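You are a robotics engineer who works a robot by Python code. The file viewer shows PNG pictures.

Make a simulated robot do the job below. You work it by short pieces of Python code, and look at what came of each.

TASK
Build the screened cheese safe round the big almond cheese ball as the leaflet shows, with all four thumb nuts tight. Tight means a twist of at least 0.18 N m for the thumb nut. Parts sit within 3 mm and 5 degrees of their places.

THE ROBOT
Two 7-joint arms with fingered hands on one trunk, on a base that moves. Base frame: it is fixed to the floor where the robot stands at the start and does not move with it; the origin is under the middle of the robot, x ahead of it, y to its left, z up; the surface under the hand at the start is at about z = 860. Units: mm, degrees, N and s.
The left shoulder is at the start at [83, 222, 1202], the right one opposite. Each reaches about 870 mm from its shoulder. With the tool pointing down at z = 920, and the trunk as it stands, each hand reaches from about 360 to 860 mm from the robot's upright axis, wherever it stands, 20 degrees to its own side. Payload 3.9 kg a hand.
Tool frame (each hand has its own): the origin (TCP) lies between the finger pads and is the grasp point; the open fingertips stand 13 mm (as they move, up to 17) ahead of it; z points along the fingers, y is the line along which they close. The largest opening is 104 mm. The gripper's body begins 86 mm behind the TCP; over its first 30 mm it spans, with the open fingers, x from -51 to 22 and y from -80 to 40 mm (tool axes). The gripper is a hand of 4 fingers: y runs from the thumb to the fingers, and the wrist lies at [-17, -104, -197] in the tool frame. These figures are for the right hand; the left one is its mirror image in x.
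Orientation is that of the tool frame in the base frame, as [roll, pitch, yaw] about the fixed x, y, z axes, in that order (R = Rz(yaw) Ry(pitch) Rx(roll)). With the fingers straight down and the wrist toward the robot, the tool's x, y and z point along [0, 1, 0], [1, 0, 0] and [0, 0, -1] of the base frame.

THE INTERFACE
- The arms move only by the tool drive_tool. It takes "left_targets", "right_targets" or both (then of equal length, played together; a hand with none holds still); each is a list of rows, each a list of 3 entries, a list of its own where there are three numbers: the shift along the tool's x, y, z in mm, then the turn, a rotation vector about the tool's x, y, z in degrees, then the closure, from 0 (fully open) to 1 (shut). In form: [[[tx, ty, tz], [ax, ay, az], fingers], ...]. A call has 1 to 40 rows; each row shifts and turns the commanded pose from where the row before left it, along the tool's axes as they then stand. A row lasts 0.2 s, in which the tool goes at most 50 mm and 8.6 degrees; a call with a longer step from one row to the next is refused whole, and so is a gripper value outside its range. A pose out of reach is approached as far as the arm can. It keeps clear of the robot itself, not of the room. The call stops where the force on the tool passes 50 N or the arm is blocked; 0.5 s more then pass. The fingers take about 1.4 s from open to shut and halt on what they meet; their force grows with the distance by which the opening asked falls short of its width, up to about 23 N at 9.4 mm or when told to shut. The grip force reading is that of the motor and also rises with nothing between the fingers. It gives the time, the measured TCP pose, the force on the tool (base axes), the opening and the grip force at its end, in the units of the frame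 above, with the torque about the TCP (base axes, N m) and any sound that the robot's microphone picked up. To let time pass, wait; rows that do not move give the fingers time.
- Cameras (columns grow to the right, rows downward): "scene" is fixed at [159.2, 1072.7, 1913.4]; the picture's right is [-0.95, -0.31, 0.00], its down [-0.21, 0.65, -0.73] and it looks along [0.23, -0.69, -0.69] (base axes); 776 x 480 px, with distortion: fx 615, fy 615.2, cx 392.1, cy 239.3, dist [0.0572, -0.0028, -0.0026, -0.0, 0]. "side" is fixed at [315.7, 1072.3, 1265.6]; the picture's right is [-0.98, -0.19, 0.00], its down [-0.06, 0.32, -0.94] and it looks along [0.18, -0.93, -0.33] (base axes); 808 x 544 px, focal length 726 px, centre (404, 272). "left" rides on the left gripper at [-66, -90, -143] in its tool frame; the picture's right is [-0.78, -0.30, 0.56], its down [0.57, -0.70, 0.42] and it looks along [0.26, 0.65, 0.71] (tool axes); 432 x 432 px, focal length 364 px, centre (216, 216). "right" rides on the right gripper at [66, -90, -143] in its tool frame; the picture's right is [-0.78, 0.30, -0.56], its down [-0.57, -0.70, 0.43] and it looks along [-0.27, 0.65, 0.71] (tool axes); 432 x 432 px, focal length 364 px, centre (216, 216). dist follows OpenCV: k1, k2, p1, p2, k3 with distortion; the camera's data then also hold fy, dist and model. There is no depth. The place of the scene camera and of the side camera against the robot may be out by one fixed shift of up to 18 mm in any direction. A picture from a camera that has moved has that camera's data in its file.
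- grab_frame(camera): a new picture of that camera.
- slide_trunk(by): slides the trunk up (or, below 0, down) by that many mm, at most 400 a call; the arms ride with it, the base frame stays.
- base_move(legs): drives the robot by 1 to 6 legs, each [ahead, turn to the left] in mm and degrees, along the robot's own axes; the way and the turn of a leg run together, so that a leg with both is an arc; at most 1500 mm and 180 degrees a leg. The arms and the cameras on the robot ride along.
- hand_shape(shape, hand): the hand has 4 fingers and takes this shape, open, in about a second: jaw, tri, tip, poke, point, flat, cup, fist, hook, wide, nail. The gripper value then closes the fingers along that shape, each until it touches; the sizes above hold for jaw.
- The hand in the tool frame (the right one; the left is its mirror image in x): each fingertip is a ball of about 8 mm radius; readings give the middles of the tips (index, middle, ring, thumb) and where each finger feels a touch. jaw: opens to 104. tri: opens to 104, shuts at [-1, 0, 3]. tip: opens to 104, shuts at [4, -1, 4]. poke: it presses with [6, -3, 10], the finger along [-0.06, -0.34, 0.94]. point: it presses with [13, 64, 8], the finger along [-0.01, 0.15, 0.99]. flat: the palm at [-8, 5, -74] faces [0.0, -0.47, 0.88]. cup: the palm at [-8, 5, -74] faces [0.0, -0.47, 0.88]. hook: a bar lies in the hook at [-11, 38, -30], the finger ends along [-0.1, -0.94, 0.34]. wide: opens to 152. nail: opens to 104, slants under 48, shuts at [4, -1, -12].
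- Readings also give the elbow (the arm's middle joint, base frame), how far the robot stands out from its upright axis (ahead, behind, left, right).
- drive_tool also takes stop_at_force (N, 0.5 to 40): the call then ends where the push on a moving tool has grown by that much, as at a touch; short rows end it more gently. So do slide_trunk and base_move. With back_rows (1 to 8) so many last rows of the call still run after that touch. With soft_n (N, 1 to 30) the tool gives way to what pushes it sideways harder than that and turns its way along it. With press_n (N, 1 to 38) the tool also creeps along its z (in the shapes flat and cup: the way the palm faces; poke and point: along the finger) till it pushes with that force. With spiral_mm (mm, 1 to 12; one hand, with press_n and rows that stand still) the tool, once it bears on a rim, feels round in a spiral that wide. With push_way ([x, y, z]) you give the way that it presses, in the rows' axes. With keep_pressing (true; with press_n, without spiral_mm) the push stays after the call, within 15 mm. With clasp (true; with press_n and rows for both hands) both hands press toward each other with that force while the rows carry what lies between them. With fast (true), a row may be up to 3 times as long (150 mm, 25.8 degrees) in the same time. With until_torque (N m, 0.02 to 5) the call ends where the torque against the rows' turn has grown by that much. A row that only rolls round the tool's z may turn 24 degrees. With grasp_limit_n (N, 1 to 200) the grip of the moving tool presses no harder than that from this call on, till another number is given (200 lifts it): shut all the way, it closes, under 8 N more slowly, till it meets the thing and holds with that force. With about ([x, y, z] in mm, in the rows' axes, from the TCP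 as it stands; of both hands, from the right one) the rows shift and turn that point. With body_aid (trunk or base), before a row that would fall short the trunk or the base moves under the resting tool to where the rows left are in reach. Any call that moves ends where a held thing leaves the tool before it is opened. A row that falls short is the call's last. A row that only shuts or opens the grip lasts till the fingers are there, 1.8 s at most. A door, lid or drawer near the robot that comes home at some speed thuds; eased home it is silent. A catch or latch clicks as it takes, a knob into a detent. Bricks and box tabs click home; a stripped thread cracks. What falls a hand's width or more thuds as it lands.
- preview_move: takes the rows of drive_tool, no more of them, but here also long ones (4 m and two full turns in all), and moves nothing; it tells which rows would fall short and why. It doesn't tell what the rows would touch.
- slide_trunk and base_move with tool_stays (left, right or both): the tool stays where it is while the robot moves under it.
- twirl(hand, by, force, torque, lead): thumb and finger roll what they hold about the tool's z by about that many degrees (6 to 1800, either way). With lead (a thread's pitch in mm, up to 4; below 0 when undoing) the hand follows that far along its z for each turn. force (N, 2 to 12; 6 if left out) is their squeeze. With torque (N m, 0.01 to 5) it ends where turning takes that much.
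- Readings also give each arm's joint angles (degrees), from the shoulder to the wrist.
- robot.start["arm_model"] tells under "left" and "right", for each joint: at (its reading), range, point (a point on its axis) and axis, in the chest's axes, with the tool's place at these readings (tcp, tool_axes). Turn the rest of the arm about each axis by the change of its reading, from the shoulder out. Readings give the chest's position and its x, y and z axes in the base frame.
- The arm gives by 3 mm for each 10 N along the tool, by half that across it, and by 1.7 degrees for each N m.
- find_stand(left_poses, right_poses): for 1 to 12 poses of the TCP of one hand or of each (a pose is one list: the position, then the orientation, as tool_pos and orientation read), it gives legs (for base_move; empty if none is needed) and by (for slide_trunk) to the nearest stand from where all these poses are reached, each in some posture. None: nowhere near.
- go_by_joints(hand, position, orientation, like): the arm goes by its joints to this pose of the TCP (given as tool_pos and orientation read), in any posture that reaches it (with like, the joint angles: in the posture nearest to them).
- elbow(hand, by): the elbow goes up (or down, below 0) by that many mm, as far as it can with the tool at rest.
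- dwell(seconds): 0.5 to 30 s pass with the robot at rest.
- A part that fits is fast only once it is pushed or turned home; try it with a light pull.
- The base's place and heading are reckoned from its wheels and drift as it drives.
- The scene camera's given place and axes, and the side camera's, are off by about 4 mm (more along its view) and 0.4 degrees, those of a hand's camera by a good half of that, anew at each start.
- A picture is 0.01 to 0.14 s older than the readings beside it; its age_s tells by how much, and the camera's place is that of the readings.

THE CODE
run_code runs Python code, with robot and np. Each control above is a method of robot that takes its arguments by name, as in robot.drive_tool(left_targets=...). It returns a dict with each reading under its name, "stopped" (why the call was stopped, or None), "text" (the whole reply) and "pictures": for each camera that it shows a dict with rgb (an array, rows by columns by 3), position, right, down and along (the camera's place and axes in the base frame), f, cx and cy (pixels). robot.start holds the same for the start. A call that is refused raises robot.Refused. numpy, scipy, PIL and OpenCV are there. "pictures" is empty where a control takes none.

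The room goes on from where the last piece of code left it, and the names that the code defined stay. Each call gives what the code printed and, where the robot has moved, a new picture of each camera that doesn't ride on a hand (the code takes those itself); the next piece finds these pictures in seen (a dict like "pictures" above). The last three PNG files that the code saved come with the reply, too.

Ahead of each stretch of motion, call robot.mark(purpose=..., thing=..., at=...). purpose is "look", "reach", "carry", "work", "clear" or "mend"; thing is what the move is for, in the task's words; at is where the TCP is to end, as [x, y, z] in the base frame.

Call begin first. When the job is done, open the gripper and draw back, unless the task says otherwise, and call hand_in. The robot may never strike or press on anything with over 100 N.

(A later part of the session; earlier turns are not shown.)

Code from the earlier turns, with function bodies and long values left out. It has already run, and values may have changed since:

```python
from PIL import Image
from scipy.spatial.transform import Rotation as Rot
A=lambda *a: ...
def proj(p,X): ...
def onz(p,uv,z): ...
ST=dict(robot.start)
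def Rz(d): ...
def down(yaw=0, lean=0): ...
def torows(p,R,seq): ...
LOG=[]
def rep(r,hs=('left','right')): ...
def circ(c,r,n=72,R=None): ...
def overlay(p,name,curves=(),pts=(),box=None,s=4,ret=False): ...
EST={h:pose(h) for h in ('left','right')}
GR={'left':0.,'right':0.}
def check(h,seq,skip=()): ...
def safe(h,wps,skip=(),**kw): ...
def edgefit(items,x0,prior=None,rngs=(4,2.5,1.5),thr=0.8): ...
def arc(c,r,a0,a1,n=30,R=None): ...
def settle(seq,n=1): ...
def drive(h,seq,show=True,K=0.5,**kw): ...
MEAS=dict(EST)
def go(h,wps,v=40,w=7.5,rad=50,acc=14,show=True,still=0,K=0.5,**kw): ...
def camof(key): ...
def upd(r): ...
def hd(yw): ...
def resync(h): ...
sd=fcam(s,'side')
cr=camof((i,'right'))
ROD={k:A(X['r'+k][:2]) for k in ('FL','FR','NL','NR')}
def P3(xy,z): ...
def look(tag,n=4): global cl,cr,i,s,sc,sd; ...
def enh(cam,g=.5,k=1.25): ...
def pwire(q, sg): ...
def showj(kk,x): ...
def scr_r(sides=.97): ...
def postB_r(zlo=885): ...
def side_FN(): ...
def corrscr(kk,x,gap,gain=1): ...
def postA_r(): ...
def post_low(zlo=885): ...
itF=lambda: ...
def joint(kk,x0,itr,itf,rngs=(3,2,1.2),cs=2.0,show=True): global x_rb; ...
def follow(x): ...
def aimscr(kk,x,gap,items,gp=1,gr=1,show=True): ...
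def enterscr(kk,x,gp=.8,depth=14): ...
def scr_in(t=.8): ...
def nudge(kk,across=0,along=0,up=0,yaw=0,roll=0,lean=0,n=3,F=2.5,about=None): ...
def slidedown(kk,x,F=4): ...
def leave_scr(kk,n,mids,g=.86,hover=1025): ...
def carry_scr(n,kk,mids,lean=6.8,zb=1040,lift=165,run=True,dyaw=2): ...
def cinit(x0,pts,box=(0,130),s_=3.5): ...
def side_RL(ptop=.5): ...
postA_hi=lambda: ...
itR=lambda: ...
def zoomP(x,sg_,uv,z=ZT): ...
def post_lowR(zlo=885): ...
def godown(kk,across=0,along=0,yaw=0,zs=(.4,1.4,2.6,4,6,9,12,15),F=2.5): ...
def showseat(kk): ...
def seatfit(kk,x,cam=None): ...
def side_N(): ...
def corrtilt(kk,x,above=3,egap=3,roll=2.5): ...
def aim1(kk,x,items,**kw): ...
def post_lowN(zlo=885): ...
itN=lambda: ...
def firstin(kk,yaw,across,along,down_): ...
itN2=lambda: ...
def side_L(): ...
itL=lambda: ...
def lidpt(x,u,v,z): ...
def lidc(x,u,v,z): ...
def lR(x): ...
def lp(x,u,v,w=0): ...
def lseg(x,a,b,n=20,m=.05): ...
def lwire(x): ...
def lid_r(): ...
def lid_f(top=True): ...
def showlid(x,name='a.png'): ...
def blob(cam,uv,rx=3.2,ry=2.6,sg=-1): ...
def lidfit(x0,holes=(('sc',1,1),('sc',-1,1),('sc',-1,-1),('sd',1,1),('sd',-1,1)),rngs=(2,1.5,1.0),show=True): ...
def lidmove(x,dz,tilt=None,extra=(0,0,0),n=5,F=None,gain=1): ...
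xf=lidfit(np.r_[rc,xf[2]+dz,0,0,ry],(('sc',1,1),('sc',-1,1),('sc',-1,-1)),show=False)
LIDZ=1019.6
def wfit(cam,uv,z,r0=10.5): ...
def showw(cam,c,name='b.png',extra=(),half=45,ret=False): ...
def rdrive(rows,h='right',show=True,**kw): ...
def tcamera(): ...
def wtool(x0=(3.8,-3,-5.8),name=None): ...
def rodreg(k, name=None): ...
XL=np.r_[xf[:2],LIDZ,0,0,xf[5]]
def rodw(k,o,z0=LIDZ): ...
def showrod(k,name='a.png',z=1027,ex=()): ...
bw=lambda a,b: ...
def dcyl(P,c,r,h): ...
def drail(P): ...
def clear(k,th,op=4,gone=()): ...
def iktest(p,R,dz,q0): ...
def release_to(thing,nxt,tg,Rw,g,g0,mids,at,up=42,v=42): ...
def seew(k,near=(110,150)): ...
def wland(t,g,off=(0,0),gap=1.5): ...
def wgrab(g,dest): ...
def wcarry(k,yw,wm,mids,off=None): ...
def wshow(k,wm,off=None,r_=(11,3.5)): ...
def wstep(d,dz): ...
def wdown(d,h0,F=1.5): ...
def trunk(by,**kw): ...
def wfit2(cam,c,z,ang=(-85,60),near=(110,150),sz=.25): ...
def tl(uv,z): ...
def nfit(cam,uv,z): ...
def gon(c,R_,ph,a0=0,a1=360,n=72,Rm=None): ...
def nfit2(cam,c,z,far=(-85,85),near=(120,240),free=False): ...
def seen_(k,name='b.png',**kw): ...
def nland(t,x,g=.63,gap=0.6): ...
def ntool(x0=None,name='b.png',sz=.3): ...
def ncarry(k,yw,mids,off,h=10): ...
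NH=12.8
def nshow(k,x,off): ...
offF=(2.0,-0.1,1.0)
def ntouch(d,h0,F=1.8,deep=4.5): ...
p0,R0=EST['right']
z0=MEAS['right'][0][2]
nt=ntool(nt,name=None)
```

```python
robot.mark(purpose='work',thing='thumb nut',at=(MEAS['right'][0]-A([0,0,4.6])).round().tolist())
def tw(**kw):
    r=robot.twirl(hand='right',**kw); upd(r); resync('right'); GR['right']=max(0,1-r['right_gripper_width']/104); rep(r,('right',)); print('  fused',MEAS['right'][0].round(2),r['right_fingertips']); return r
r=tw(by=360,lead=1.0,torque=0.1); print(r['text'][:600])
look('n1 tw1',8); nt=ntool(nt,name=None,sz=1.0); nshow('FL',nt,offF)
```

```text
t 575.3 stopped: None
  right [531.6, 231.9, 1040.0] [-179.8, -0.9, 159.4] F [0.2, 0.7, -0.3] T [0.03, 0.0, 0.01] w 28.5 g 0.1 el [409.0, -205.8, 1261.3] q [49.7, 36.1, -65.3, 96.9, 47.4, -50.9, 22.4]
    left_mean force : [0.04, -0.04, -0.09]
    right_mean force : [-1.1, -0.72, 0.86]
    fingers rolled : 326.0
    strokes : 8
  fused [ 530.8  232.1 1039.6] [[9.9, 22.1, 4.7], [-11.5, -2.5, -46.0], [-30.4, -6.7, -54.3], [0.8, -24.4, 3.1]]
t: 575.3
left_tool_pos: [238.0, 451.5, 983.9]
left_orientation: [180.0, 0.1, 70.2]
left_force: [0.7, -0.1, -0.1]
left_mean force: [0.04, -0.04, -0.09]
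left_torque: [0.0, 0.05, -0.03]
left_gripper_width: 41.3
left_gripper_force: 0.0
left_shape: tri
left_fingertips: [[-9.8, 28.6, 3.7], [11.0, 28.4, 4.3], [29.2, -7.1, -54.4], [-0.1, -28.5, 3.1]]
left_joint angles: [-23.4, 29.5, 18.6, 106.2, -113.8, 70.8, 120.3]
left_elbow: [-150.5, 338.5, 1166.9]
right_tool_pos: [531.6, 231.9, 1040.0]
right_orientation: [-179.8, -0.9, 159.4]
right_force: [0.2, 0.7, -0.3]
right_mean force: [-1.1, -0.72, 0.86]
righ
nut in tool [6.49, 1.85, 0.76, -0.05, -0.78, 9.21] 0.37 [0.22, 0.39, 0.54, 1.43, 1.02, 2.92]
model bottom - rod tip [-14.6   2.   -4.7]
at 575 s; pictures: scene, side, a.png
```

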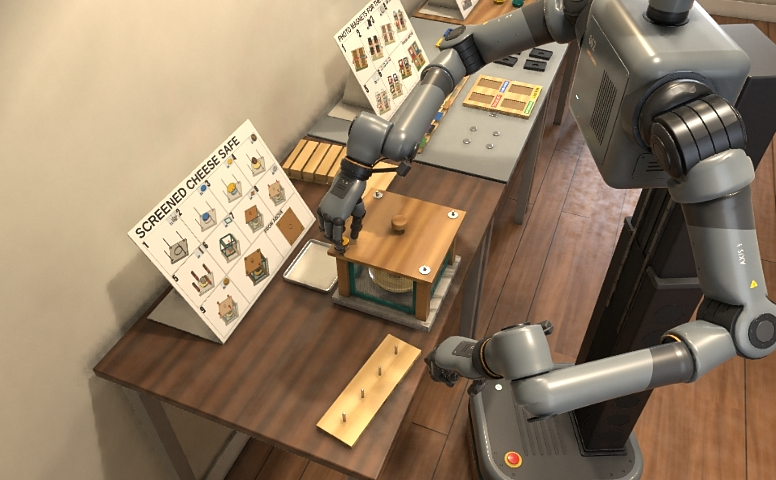

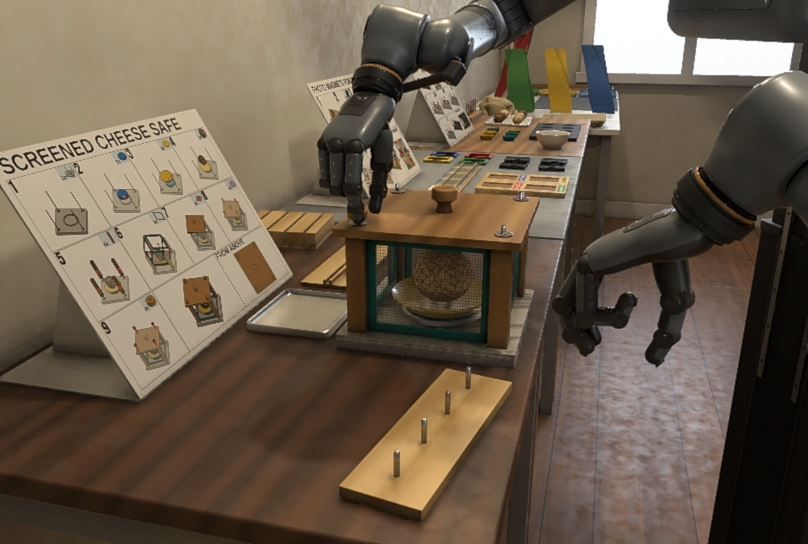

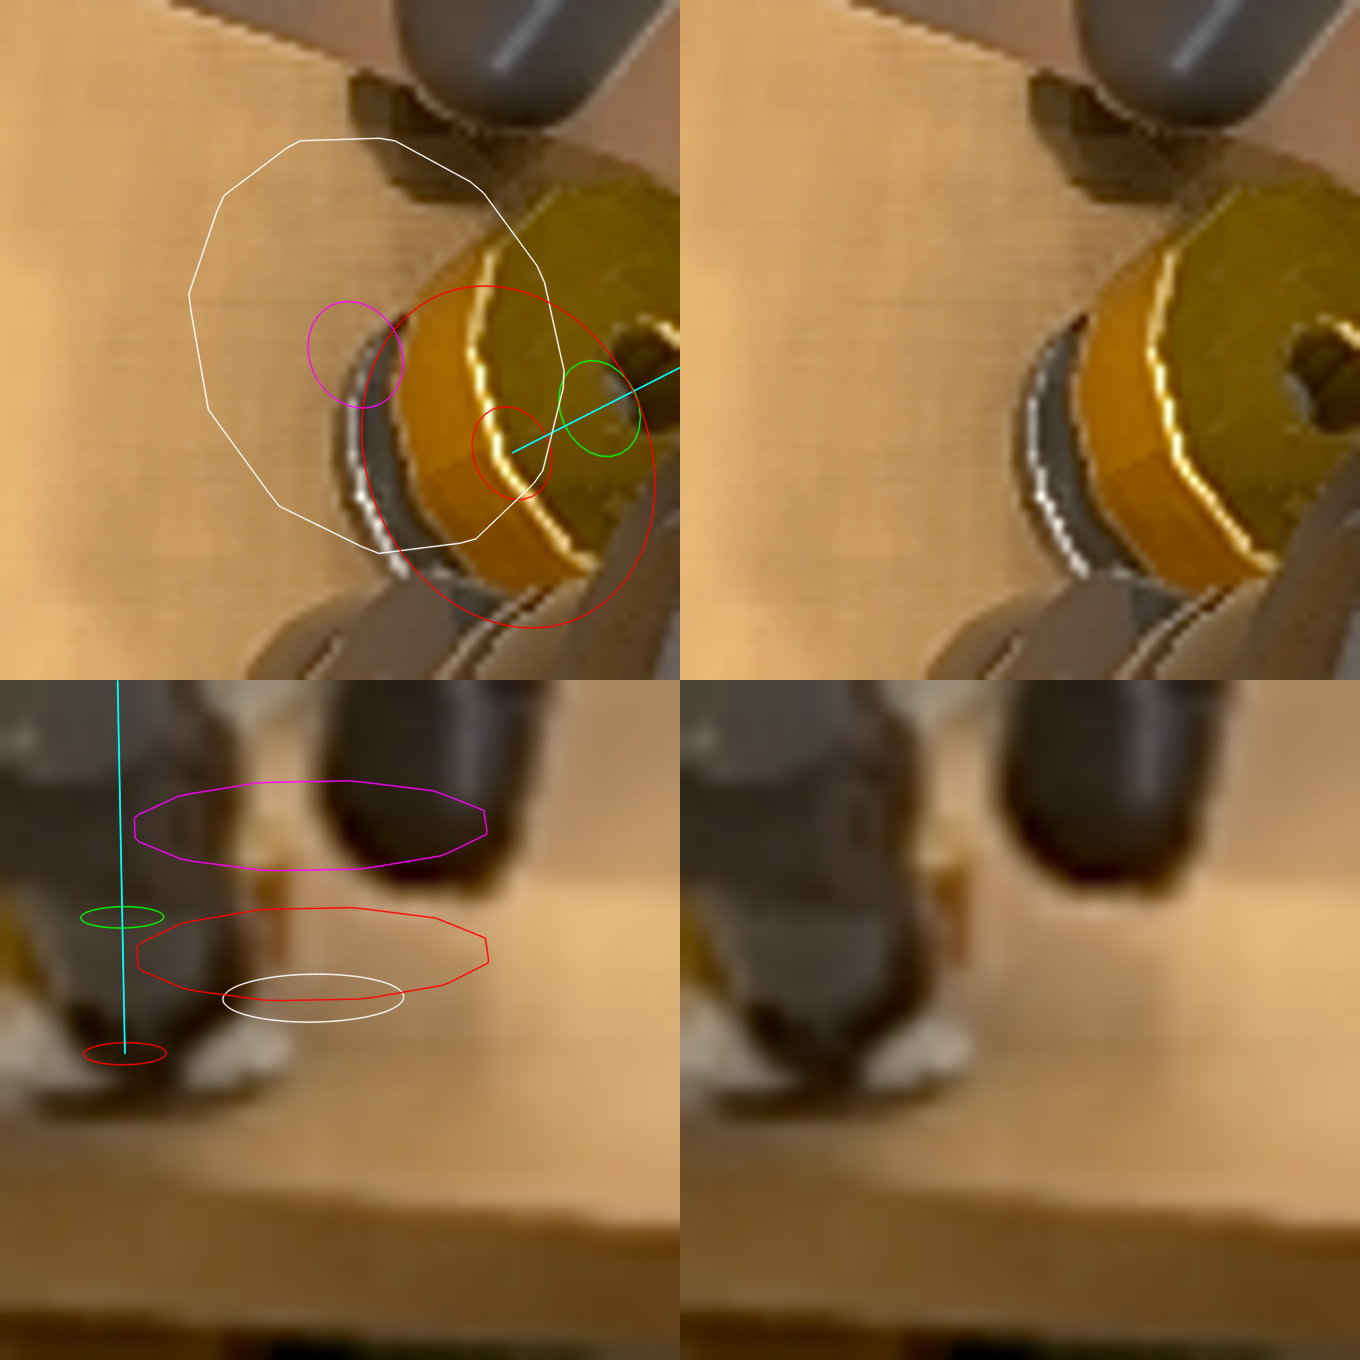

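```python
print(r['text'][600:])
xf2=lidfit(np.r_[xf[:2],LIDZ,0,0,xf[5]],(('sc',-1,1),),show=False) if False else None
a=overlay(enh(sd,.7,1.15),'',lwire(XL)[:2]+[circ(P3(ROD[k],1031.8),3,16) for k in ROD],box=(322,165,552,375),s=4,ret=True)
b=overlay(enh(cr,.7,1.2),'',box=(130,200,298,368),s=5,ret=True)
Image.fromarray(np.hstack([a,b])).save('a.png')
```

```text
t_torque: [0.03, 0.0, 0.01]
right_gripper_width: 28.5
right_gripper_force: 0.1
right_shape: tip
right_fingertips: [[9.9, 22.1, 4.7], [-11.5, -2.5, -46.0], [-30.4, -6.7, -54.3], [0.8, -24.4, 3.1]]
right_joint angles: [49.7, 36.1, -65.3, 96.9, 47.4, -50.9, 22.4]
right_elbow: [409.0, -205.8, 1261.3]
trunk travel left (down, up): [-852.0, 88.0]
robot x, y, heading: [-2.7, 1.1, 20.6]
stands out: [639.0, 236.0, 524.0, 405.0]
chest position: [0.1, 0.1, 1400.1]
chest axes: [[0.9357, 0.3529, 0.0002], [-0.3529, 0.9357, -0.0002], [-0.0003, 0.0001, 1.0]]
fingers rolled: 326.0
strokes: 8
at 575 s; pictures: a.png
```

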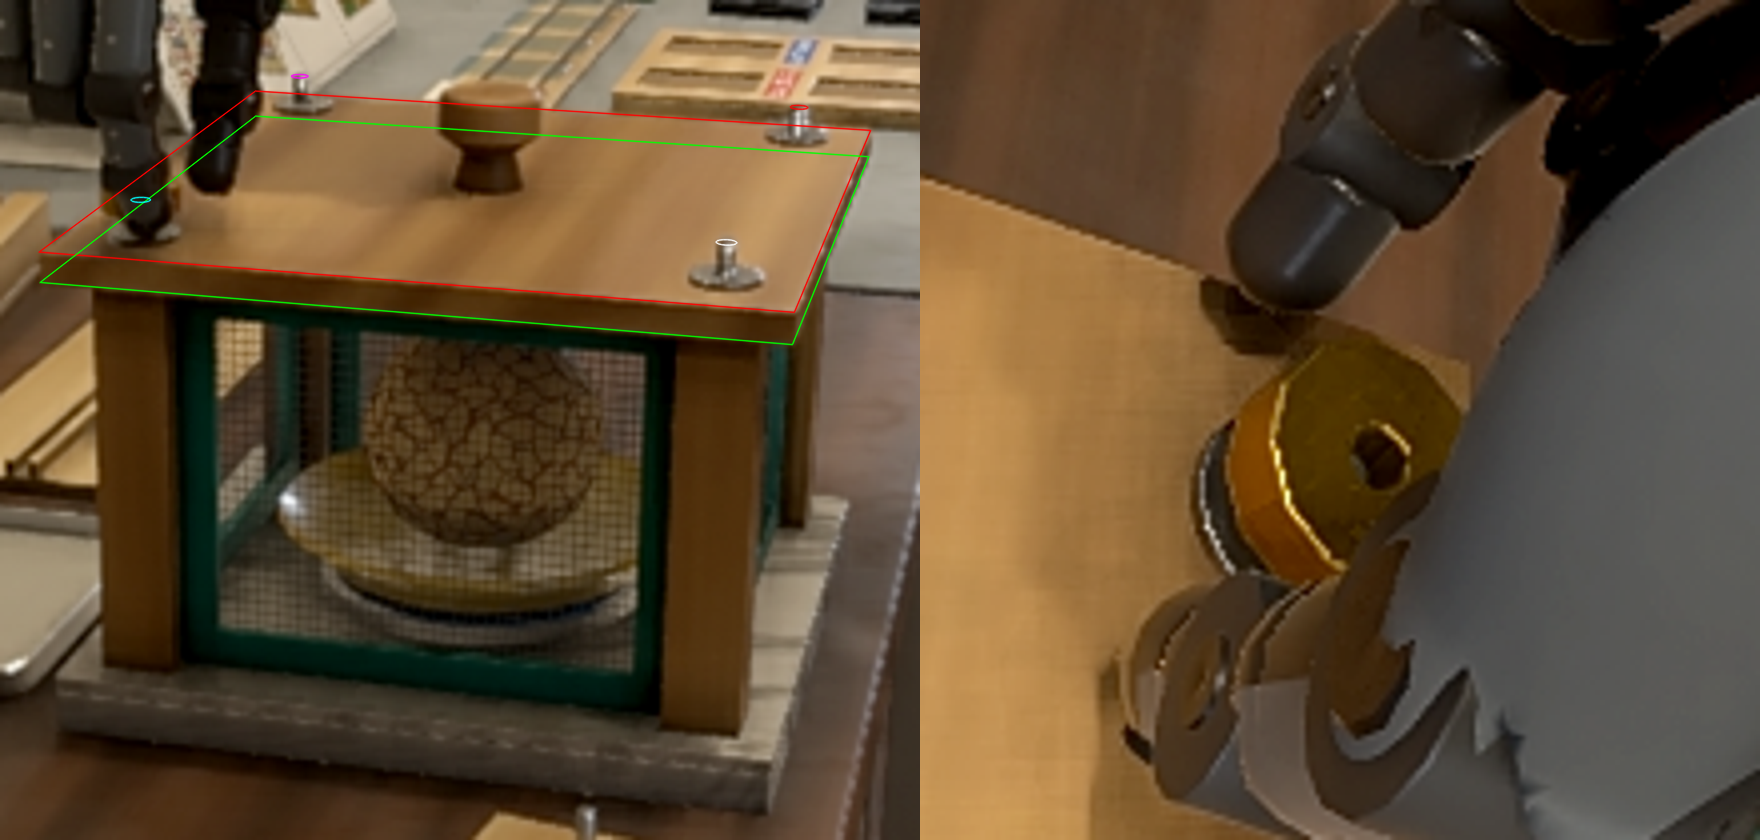

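```python
CT=A([-0.8,1.2,0])
def yawof(R): return np.degrees(np.arctan2(*R.apply([0,1,0])[1::-1]))
q0=A(ST['right_joint angles'])
for k in ROD:
    print(k); q=q0.copy()
    for yws in (range(60,221,30),range(30,-91,-30)):
        q=q0.copy()
        for yw in yws:
            q,e=iktest(P3(ROD[k],1036),down(yw),0,q); print('  ',yw,q,e)
Rs=down(130); c=P3(ROD['FL'],1040)
seq=[(c-down(y).apply(CT),down(y),.6) for y in np.r_[np.linspace(69,135,9),np.linspace(135,-60,25)]]
print(check('right',seq,skip=('rodFL','postFL'))); print(robot.preview_move(right_targets=torows(*EST['right'],seq))['text'][:300])
```

```text
FL
   60 [48.0, 34.0, -65.0, 96.0, 38.0, -54.0, 34.0] 0.0
   90 [57.0, 36.0, -68.0, 89.0, 73.0, -47.0, -11.0] 0.0
   120 [62.0, 28.0, -64.0, 71.0, 99.0, -62.0, -57.0] 0.0
   150 [71.0, 13.0, -62.0, 42.0, 106.0, -84.0, -94.0] 0.0
   180 [77.0, -3.0, -54.0, 18.0, 91.0, -101.0, -126.0] 23.9
   210 [80.0, -7.0, -66.0, 18.0, 91.0, -108.0, -150.0] 38.4
   30 [44.0, 26.0, -63.0, 94.0, 17.0, -72.0, 65.0] 0.0
   0 [44.0, 14.0, -62.0, 85.0, 8.0, -91.0, 88.0] 0.1
   -30 [47.0, 2.0, -57.0, 69.0, 6.0, -105.0, 109.0] 0.0
   -60 [56.0, -11.0, -48.0, 46.0, 9.0, -113.0, 131.0] 0.1
   -90 [83.0, -12.0, -97.0, 23.0, 90.0, -104.0, 162.0] 10.0
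FR
   60 [31.0, 65.0, -58.0, 121.0, 42.0, -45.0, 29.0] 0.0
   90 [45.0, 68.0, -64.0, 114.0, 83.0, -41.0, -21.0] 0.1
   120 [50.0, 60.0, -62.0, 101.0, 106.0, -60.0, -62.0] 0.0
   150 [56.0, 50.0, -63.0, 87.0, 111.0, -80.0, -89.0] 0.0
   180 [62.0, 42.0, -67.0, 79.0, 108.0, -96.0, -113.0] 0.1
   210 [66.0, 36.0, -72.0, 77.0, 102.0, -106.0, -135.0] 0.0
   30 [25.0, 56.0, -56.0, 122.0, 18.0, -65.0, 63.0] 0.0
   0 [25.0, 44.0, -55.0, 118.0, 8.0, -89.0, 86.0] 0.2
   -30 [27.0, 31.0, -53.0, 109.0, 4.0, -110.0, 106.0] 0.0
   -60 [17.0, -9.0, -25.0, 87.0, -39.0, -115.0, 98.0] 0.0
   -90 [25.0, -23.0, -3.0, 72.0, -52.0, -115.0, 116.0] 24.9
NL
   60 [39.0, 28.0, -74.0, 116.0, 15.0, -70.0, 53.0] 0.1
   90 [49.0, 36.0, -76.0, 115.0, 41.0, -52.0, 23.0] 0.0
   120 [62.0, 36.0, -79.0, 108.0, 79.0, -46.0, -21.0] 0.0
   150 [66.0, 28.0, -76.0, 94.0, 103.0, -62.0, -61.0] 0.0
   180 [70.0, 17.0, -75.0, 78.0, 110.0, -82.0, -90.0] 0.0
   210 [75.0, 7.0, -78.0, 67.0, 108.0, -97.0, -115.0] 0.1
   30 [35.0, 18.0, -74.0, 110.0, 1.0, -90.0, 77.0] 0.1
   0 [32.0, 5.0, -72.0, 99.0, -6.0, -109.0, 97.0] 0.0
   -30 [17.0, -19.0, -56.0, 79.0, -33.0, -115.0, 102.0] 0.1
   -60 [15.0, -23.0, -49.0, 72.0, -34.0, -115.0, 125.0] 56.8
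   -90 [76.0, -23.0, -78.0, 27.0, 73.0, -115.0, 172.0] 58.2
NR
   60 [16.0, 62.0, -68.0, 143.0, 8.0, -59.0, 49.0] 0.0
   90 [33.0, 71.0, -74.0, 141.0, 38.0, -41.0, 17.0] 0.0
   120 [53.0, 70.0, -82.0, 136.0, 81.0, -39.0, -30.0] 0.0
   150 [60.0, 62.0, -80.0, 125.0, 104.0, -56.0, -66.0] 0.1
   180 [64.0, 52.0, -80.0, 117.0, 110.0, -74.0, -89.0] 0.1
   210 [68.0, 43.0, -83.0, 113.0, 108.0, -89.0, -109.0] 0.0
   30 [13.0, 50.0, -71.0, 140.0, -9.0, -83.0, 74.0] 0.1
   0 [10.0, 33.0, -71.0, 132.0, -18.0, -107.0, 91.0] 0.0
   -30 [-7.0, 5.0, -58.0, 117.0, -43.0, -114.0, 90.0] 0.1
   -60 [-17.0, -20.0, -46.0, 104.0, -63.0, -115.0, 100.0] 0.0
   -90 [-22.0, -23.0, -42.0, 103.0, -61.0, -115.0, 124.0] 56.9
({'upper': (167, 'rodNR'), 'fore': (133, 'knob'), 'hand': (85, 'knob'), 'cam': (99, 'knob')}, np.float64(0.2), array([  58.,   -8.,  -54.,   48.,   17., -113.,  134.]))
every row is in reach
right fingertips at the last pose, as now bent (base frame): [[561.0, 221.0, 1035.0], [531.0, 233.0, 1086.0], [513.0, 227.0, 1094.0], [530.0, 257.0, 1037.0]]
at 575 s; pictures: scene, side
```

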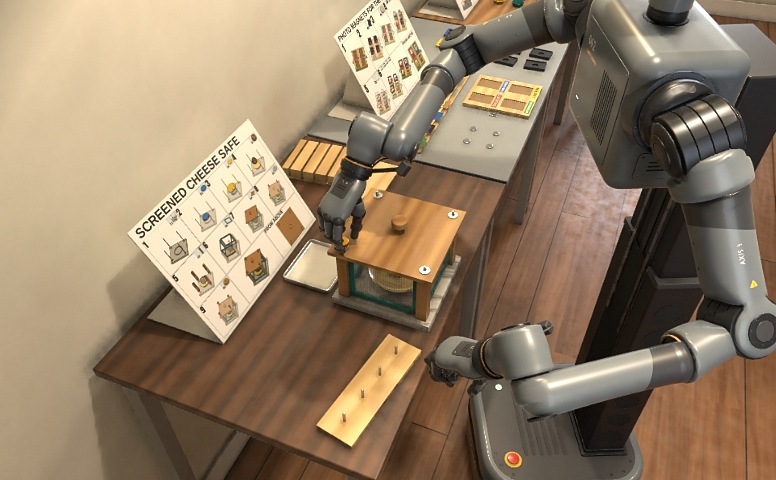

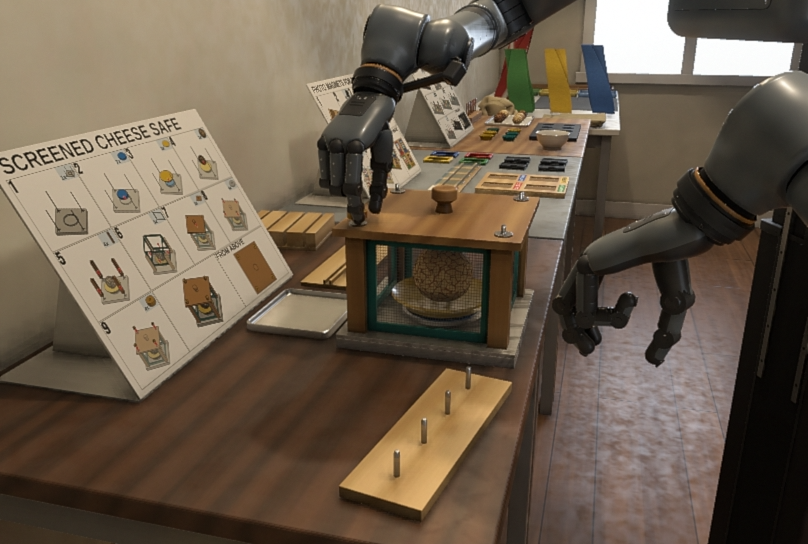

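```python
def nrod(cam,k,ztop,c0=None,ph=None,zoff=1.0,far=(-20,60),near=(125,195),show=None,free=False):
    # nut on its rod, in the reading frame of the hand camera; returns x,y,phase,z and the washer's centre
    z=ztop-zoff; c0=ROD[k]-A([2,0]) if c0 is None else c0
    vb=np.degrees(np.arctan2(*(P3(c0,z)-cam['position'])[1::-1])); best=None
    its=[(cam,lambda x:gon(P3(x[:2],z),12.9,x[2],vb+far[0],vb+far[1],20)),(cam,lambda x:arc(P3(x[:2],z-.2),3.3,vb+100,vb+260,14)),(cam,lambda x:gon(P3(x[:2],z-9.4),13,x[2],vb+near[0],vb+near[1],20)),(cam,lambda x:gon(P3(x[:2],z),12.75,x[2],vb+near[0],vb+near[1],20))]
    for p_ in (range(0,30,5) if ph is None else [ph]):
        x,e=edgefit(its,[c0[0],c0[1],p_],rngs=(3.5,2,1.2))
        s_=np.mean(np.concatenate([np.minimum(np.abs(((proj(cam,it_[1](x))-E[0])*E[1]).sum(1)),.8) for it_,E in zip(its,edgefit.E)]))
        if best is None or s_<best[1]: best=(x,s_)
    x,s_=best
    if show:
        u=proj(cam,P3(x[:2],z-6)); box=(round(u[0])-42,round(u[1])-42,round(u[0])+42,round(u[1])+42)
        a=overlay(enh(cam,.6,1.35),'',[gon(P3(x[:2],z),13,x[2]),circ(P3(x[:2],z),3.3),gon(P3(x[:2],z-9.4),13,x[2]),circ(P3(x[:2],1021.6-zoff),11)],box=box,s=8,ret=True)
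        u2=proj(sd,P3(ROD[k],1030)); box2=(round(u2[0])-21,round(u2[1])-21,round(u2[0])+21,round(u2[1])+21); c_=ROD[k]
        b=overlay(enh(sd,.6,1.3),'',[gon(P3(c_,ztop),13,x[2]),circ(P3(c_,ztop-NH),6.5),gon(P3(c_,ztop-9.5),13,x[2]),circ(P3(c_,1021.6),11)],box=box2,s=16,ret=True); d=overlay(enh(sd,.6,1.3),'',box=box2,s=16,ret=True)
        Image.fromarray(np.hstack([a,b,d])).save(show)
    return x,s_
def wrim(cam,c0,zoff=1.0,ang=(140,205)):
    vb=np.degrees(np.arctan2(*(P3(c0,1020)-cam['position'])[1::-1]))
    y,e=edgefit([(cam,lambda y:arc(P3(y[:2],LIDZ-zoff),11,vb+ang[0],vb+ang[1],24))],c0,prior=lambda y:(y-c0)/3,rngs=(3,1.5,1)); return y,hd(vb)[:2]
i0=[k for k,l in enumerate(LOG) if l['tag']=='n1 thread'][0]; c_a=camof((i0,'right'))
xa,sa=nrod(c_a,'FL',1039.3,c0=A([539.3,234])); wa,ua=wrim(c_a,xa[:2]+A([-.7,-.5])); print(xa,sa,wa,(wa-xa[:2])@ua)
c0=onz(cr,A([130+(1382-920)/5,200+458/5]),1038.3)[:2]
xb,sb=nrod(cr,'FL',1039.3,c0=c0,far=(20,70),show='a.png'); wb_,ub=wrim(cr,xb[:2]); print(xb,sb,wb_,(wb_-xb[:2])@ub,(wa-xa[:2])@ub)
print('sunk',((wb_-xb[:2])@ub-(wa-xa[:2])@ub)/.76)
```

```text
[539.7 233.8  10.3] 0.30948277753697473 [540.3 233.5] 0.5747925549139346
[539.2 233.5   4.1] 0.3032069540992434 [540.6 233.5] 1.1970556497495877 0.366182106858787
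sunk 1.093254661698422
at 575 s; pictures: none, as the robot has not moved
```

```python
robot.mark(purpose='mend',thing='thumb nut',at=P3(xb[:2],1037).round().tolist())
p0,R0=EST['right']; ax=xb[:2].copy()
r=go('right',[(p0+A([0,0,8]),R0,.68),(P3(ax,1062)-down(85).apply(CT),down(85),.55)],v=20,acc=10,rad=8,K=0,show=False)
r=robot.hand_shape(shape='tri',hand='right'); upd(r); GR['right']=0; resync('right')
ZN=1038.2; Y0=139
wps=[(P3(ax,1058)-down(120).apply(CT),down(120),.5),(P3(ax,ZN-1-1)-down(Y0).apply(CT),down(Y0),.6)]
if safe('right',wps,v=20,acc=8,rad=10,skip=('rodFL','postFL')):
    r=go('right',wps,v=20,acc=8,rad=10,still=1,K=0); print(r['right_fingertips'])
    look('n1 tri',8); xn,s_=nrod(cr,'FL',ZN,c0=ax,show='a.png'); pm,Rm=MEAS['right']; print(xn,s_,'in tool',Rm.inv().apply(P3(xn[:2],ZN-1)-pm))
```

```text
check ({'upper': (260, 'lidR'), 'fore': (178, 'lidF'), 'hand': (92, 'lidF'), 'cam': (121, 'knob')}, np.float64(0.1), array([ 66.,  20., -60.,  57., 103., -76., -79.])) every row is in reach
t 580.4 stopped: None
  right [540.6, 231.6, 1038.4] [-179.9, 0.1, -130.7] F [0.6, 0.8, -0.2] T [0.02, 0.02, -0.01] w 39.8 g 0.1 el [419.2, -97.9, 1301.9] q [64.8, 19.9, -58.4, 56.9, 100.8, -77.6, -79.2]
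    right joints allow a turn about the tool's z of : [210.0, -20.0]
  fused [ 540.33  231.25 1037.33] meas-target [ 0.73 -0.88  1.13] [-0.02 -0.1   0.28] rows 11
[[9.4, 28.3, 3.7], [-11.3, 27.1, 3.7], [-30.4, -6.7, -54.3], [0.0, -29.2, 2.6]]
[538.8 234.3   4.6] 0.2870033236784925 in tool [-1.3  3.2  0.1]
at 580 s; pictures: scene, side
```

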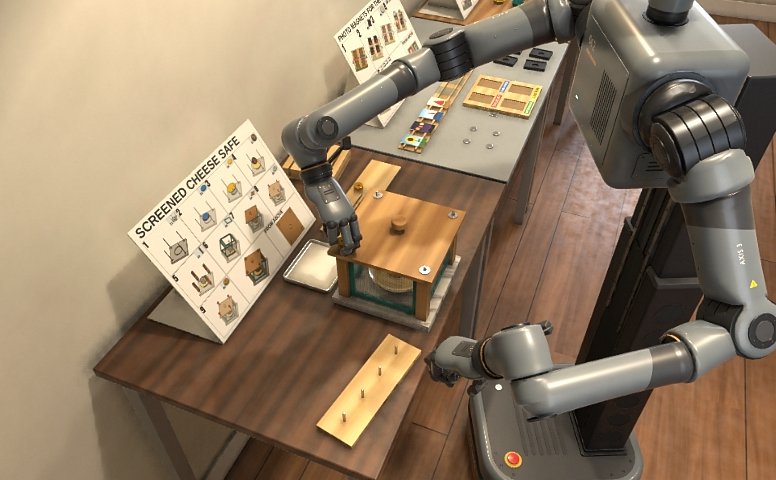

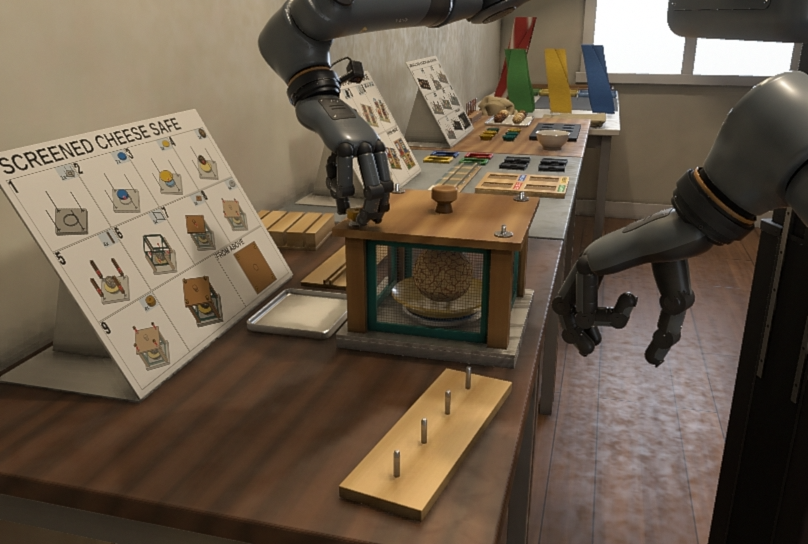

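```python
def shrink(name):
    im=Image.open(name); 
    if im.width>1900: im.resize((1800,int(im.height*1800/im.width)),Image.BICUBIC).save(name)
shrink('a.png'); Image.open('a.png').save('c.png')
CT=A([-1.0,2.0,0])
def turnseq(c,R0,deg,step,g,dz=0,ct=None,corr=(0,0)):
    ct=CT if ct is None else ct; n=int(np.ceil(abs(deg)/step))+2; w_=np.ones(n); w_[0]=w_[-1]=.3; w_[1]=w_[-2]=.7; f=np.cumsum(w_)/w_.sum()
    return [(A(c)+np.r_[A(corr)*a,dz*a]-(Rz(-deg*a)*R0).apply(ct),Rz(-deg*a)*R0,g) for a in f]
def intool(k,ZN,c0=None,ph=None,show='a.png',**kw):
    look('nut '+k,6); pm,Rm=MEAS['right']; c0=(pm+Rm.apply(CT))[:2] if c0 is None else c0
    x,s_=nrod(cr,k,ZN,c0=c0,ph=ph,show=show,**kw); t=Rm.inv().apply(P3(x[:2],ZN-1)-pm)
    if show: shrink(show)
    print('  nut',x.round(2).tolist(),round(s_,2),'in tool',t.round(2),'yaw',round(yawof(Rm),1)); return x,t
p0,R0=EST['right']; t=MEAS['right'][1].inv().apply(P3(xn[:2],ZN-1)-MEAS['right'][0]); p1=p0+R0.apply([t[0]-CT[0],t[1]-CT[1],0])-A([0,0,.7])
robot.mark(purpose='work',thing='thumb nut',at=P3(xn[:2],1034).round().tolist())
r=drive('right',[(p1,R0,.68),(p1,R0,1),(p1,R0,1),(p1,R0,1)],K=0,grasp_limit_n=6)
x,t=intool('FL',ZN,show='b.png')
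```

```text
t 582.5 stopped: None
  right [539.3, 230.4, 1036.5] [-179.9, 0.1, -130.7] F [-1.5, -0.1, -0.3] T [0.03, 0.0, 0.0] w 19.5 g 4.6 el [419.4, -98.3, 1301.9] q [64.7, 19.7, -58.5, 57.0, 100.6, -77.4, -79.1]
    left_mean force : [-0.3, 0.2, 0.2]
    right_mean force : [-0.88, 0.22, 0.09]
    right_touch : [[5.9, 10.3, 4.3], [-8.9, 10.0, 4.3], None, [-1.1, -13.0, 3.4]]
    right joints allow a turn about the tool's z of : [210.0, -20.0]
  fused [ 538.61  230.93 1035.8 ] meas-target [-0.3 -2.2  0.3] [-0.04 -0.1   0.23] rows 4
  nut [538.56, 232.87, 3.96] 0.29 in tool [-1.4  1.3 -1.4] yaw 139.2
at 582 s; pictures: scene, side, a.png, c.png, b.png
```

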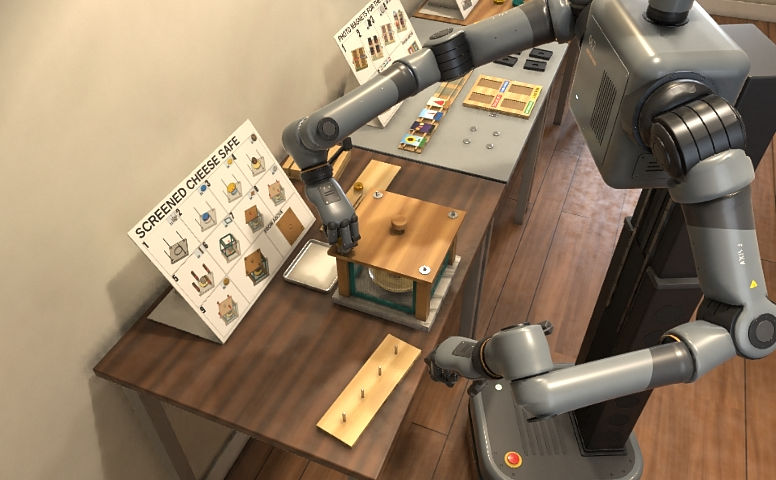

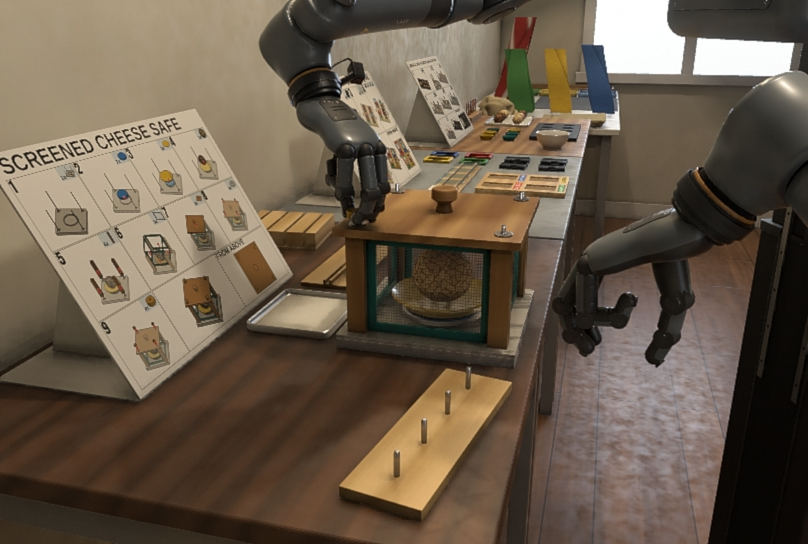

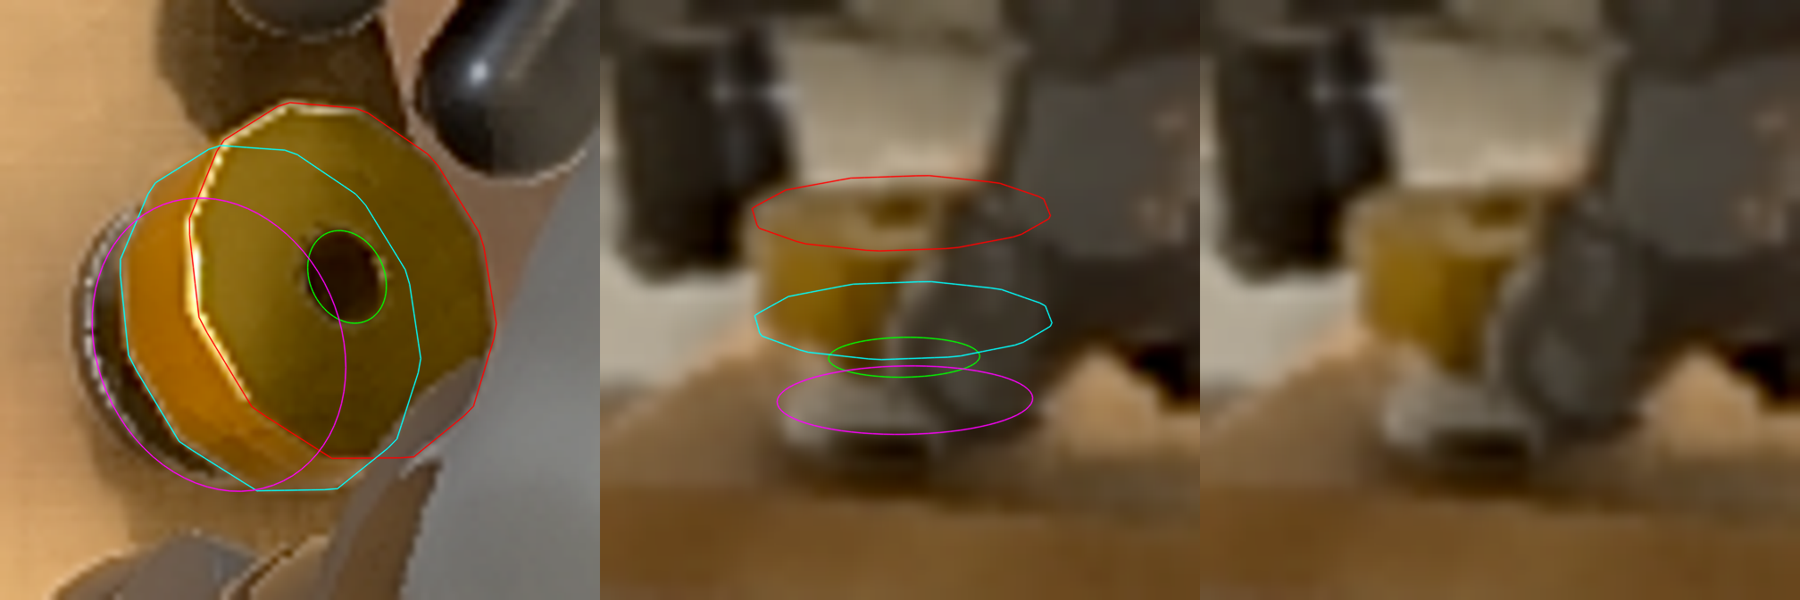

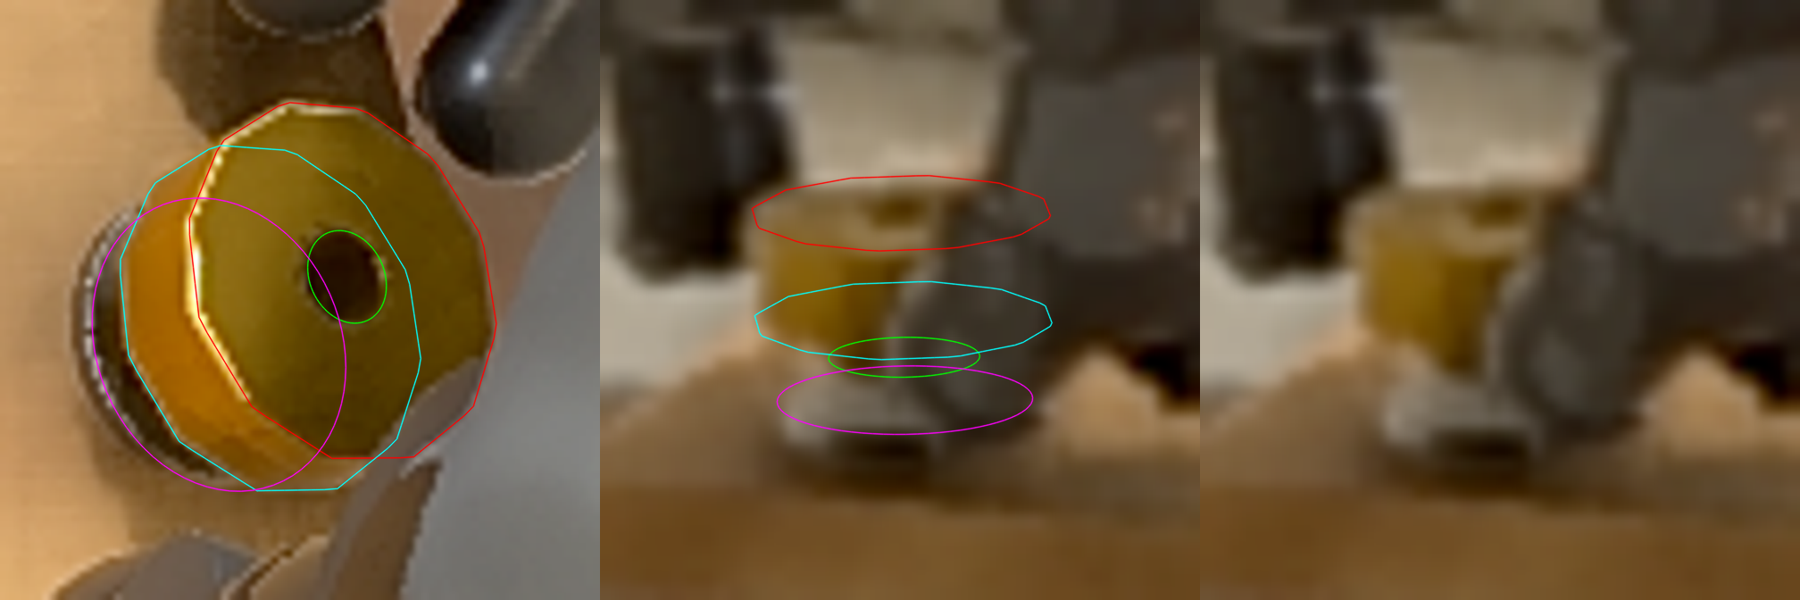

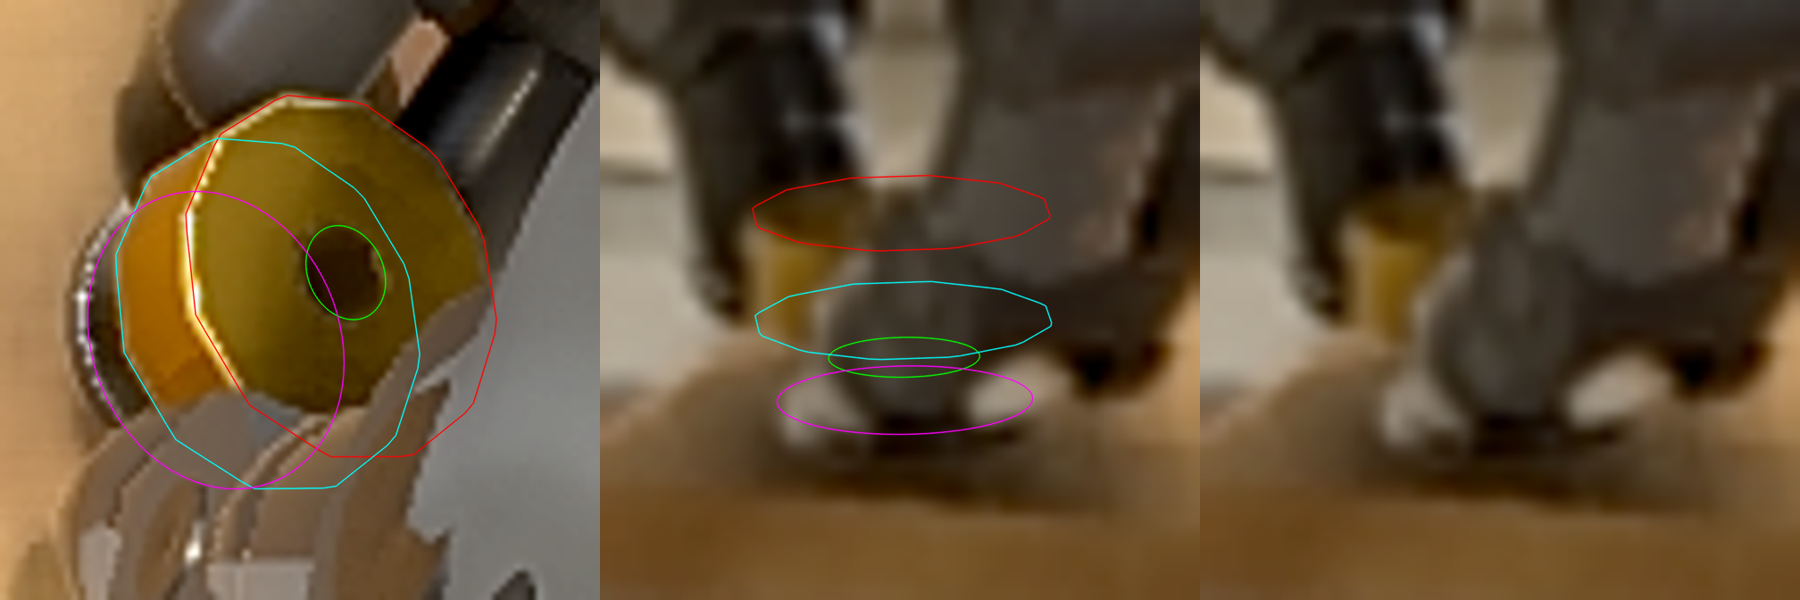

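```python
CT=A([-1.3,1.1,0]); p0,R0=EST['right']; CAX=p0+R0.apply(CT); print(CAX)
for part in range(2):
    p0,R0=EST['right']; c=p0+R0.apply(CT)
    r=drive('right',settle(turnseq(c,R0,90,8.4,1,dz=-.28),2),K=0,stop_at_force=9,until_torque=0.12)
    if r['stopped']: break
    x,t=intool('FL',ZN-.28*(part+1),show='ab'[part]+'.png')
```

```text
[ 538.9  234.8 1035.5]
t 586.3 stopped: None
  right [537.9, 234.4, 1037.1] [-179.9, 0.1, 139.2] F [-1.2, -0.4, -1.3] T [0.01, 0.0, 0.05] w 20.0 g 6.2 el [395.1, -194.5, 1240.6] q [46.3, 31.7, -64.7, 96.6, 28.7, -60.0, 47.0]
    left_mean force : [0.11, -0.18, 0.07]
    right_mean force : [-0.43, -0.1, -0.23]
    right_touch : [[5.5, 10.5, 3.1], [-8.6, 10.7, 3.8], None, [-1.0, -12.7, 2.5]]
    right joints allow a turn about the tool's z of : [120.0, -110.0]
  fused [ 537.24  234.2  1036.53] meas-target [ 0.01 -0.66  1.31] [-0.16  0.04  0.18] rows 15
  nut [539.42, 233.67, 10.1] 0.23 in tool [-2.   1.  -0.4] yaw 49.2
t 589.4 stopped: None
  right [539.3, 233.7, 1037.3] [179.7, -0.1, 49.1] F [2.7, -1.7, 0.5] T [-0.02, -0.04, 0.05] w 18.5 g 5.7 el [338.4, -37.4, 1223.9] q [51.0, -1.3, -57.0, 63.1, 10.1, -109.8, 118.8]
    left_mean force : [-0.02, -0.77, -0.14]
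    right_mean force : [1.87, -1.57, 0.37]
    right_touch : [[4.4, 9.9, 4.7], [-9.0, 10.6, 3.2], None, [-2.3, -11.7, 1.5]]
    right joints allow a turn about the tool's z of : [30.0, -190.0]
  fused [ 538.83  234.59 1036.72] meas-target [-0.12 -1.95  1.78] [-0.14 -0.32  0.07] rows 15
  nut [538.61, 232.47, 12.55] 0.35 in tool [-1.7  1.2  0.1] yaw -40.9
at 589 s; pictures: scene, side, a.png, b.png
```

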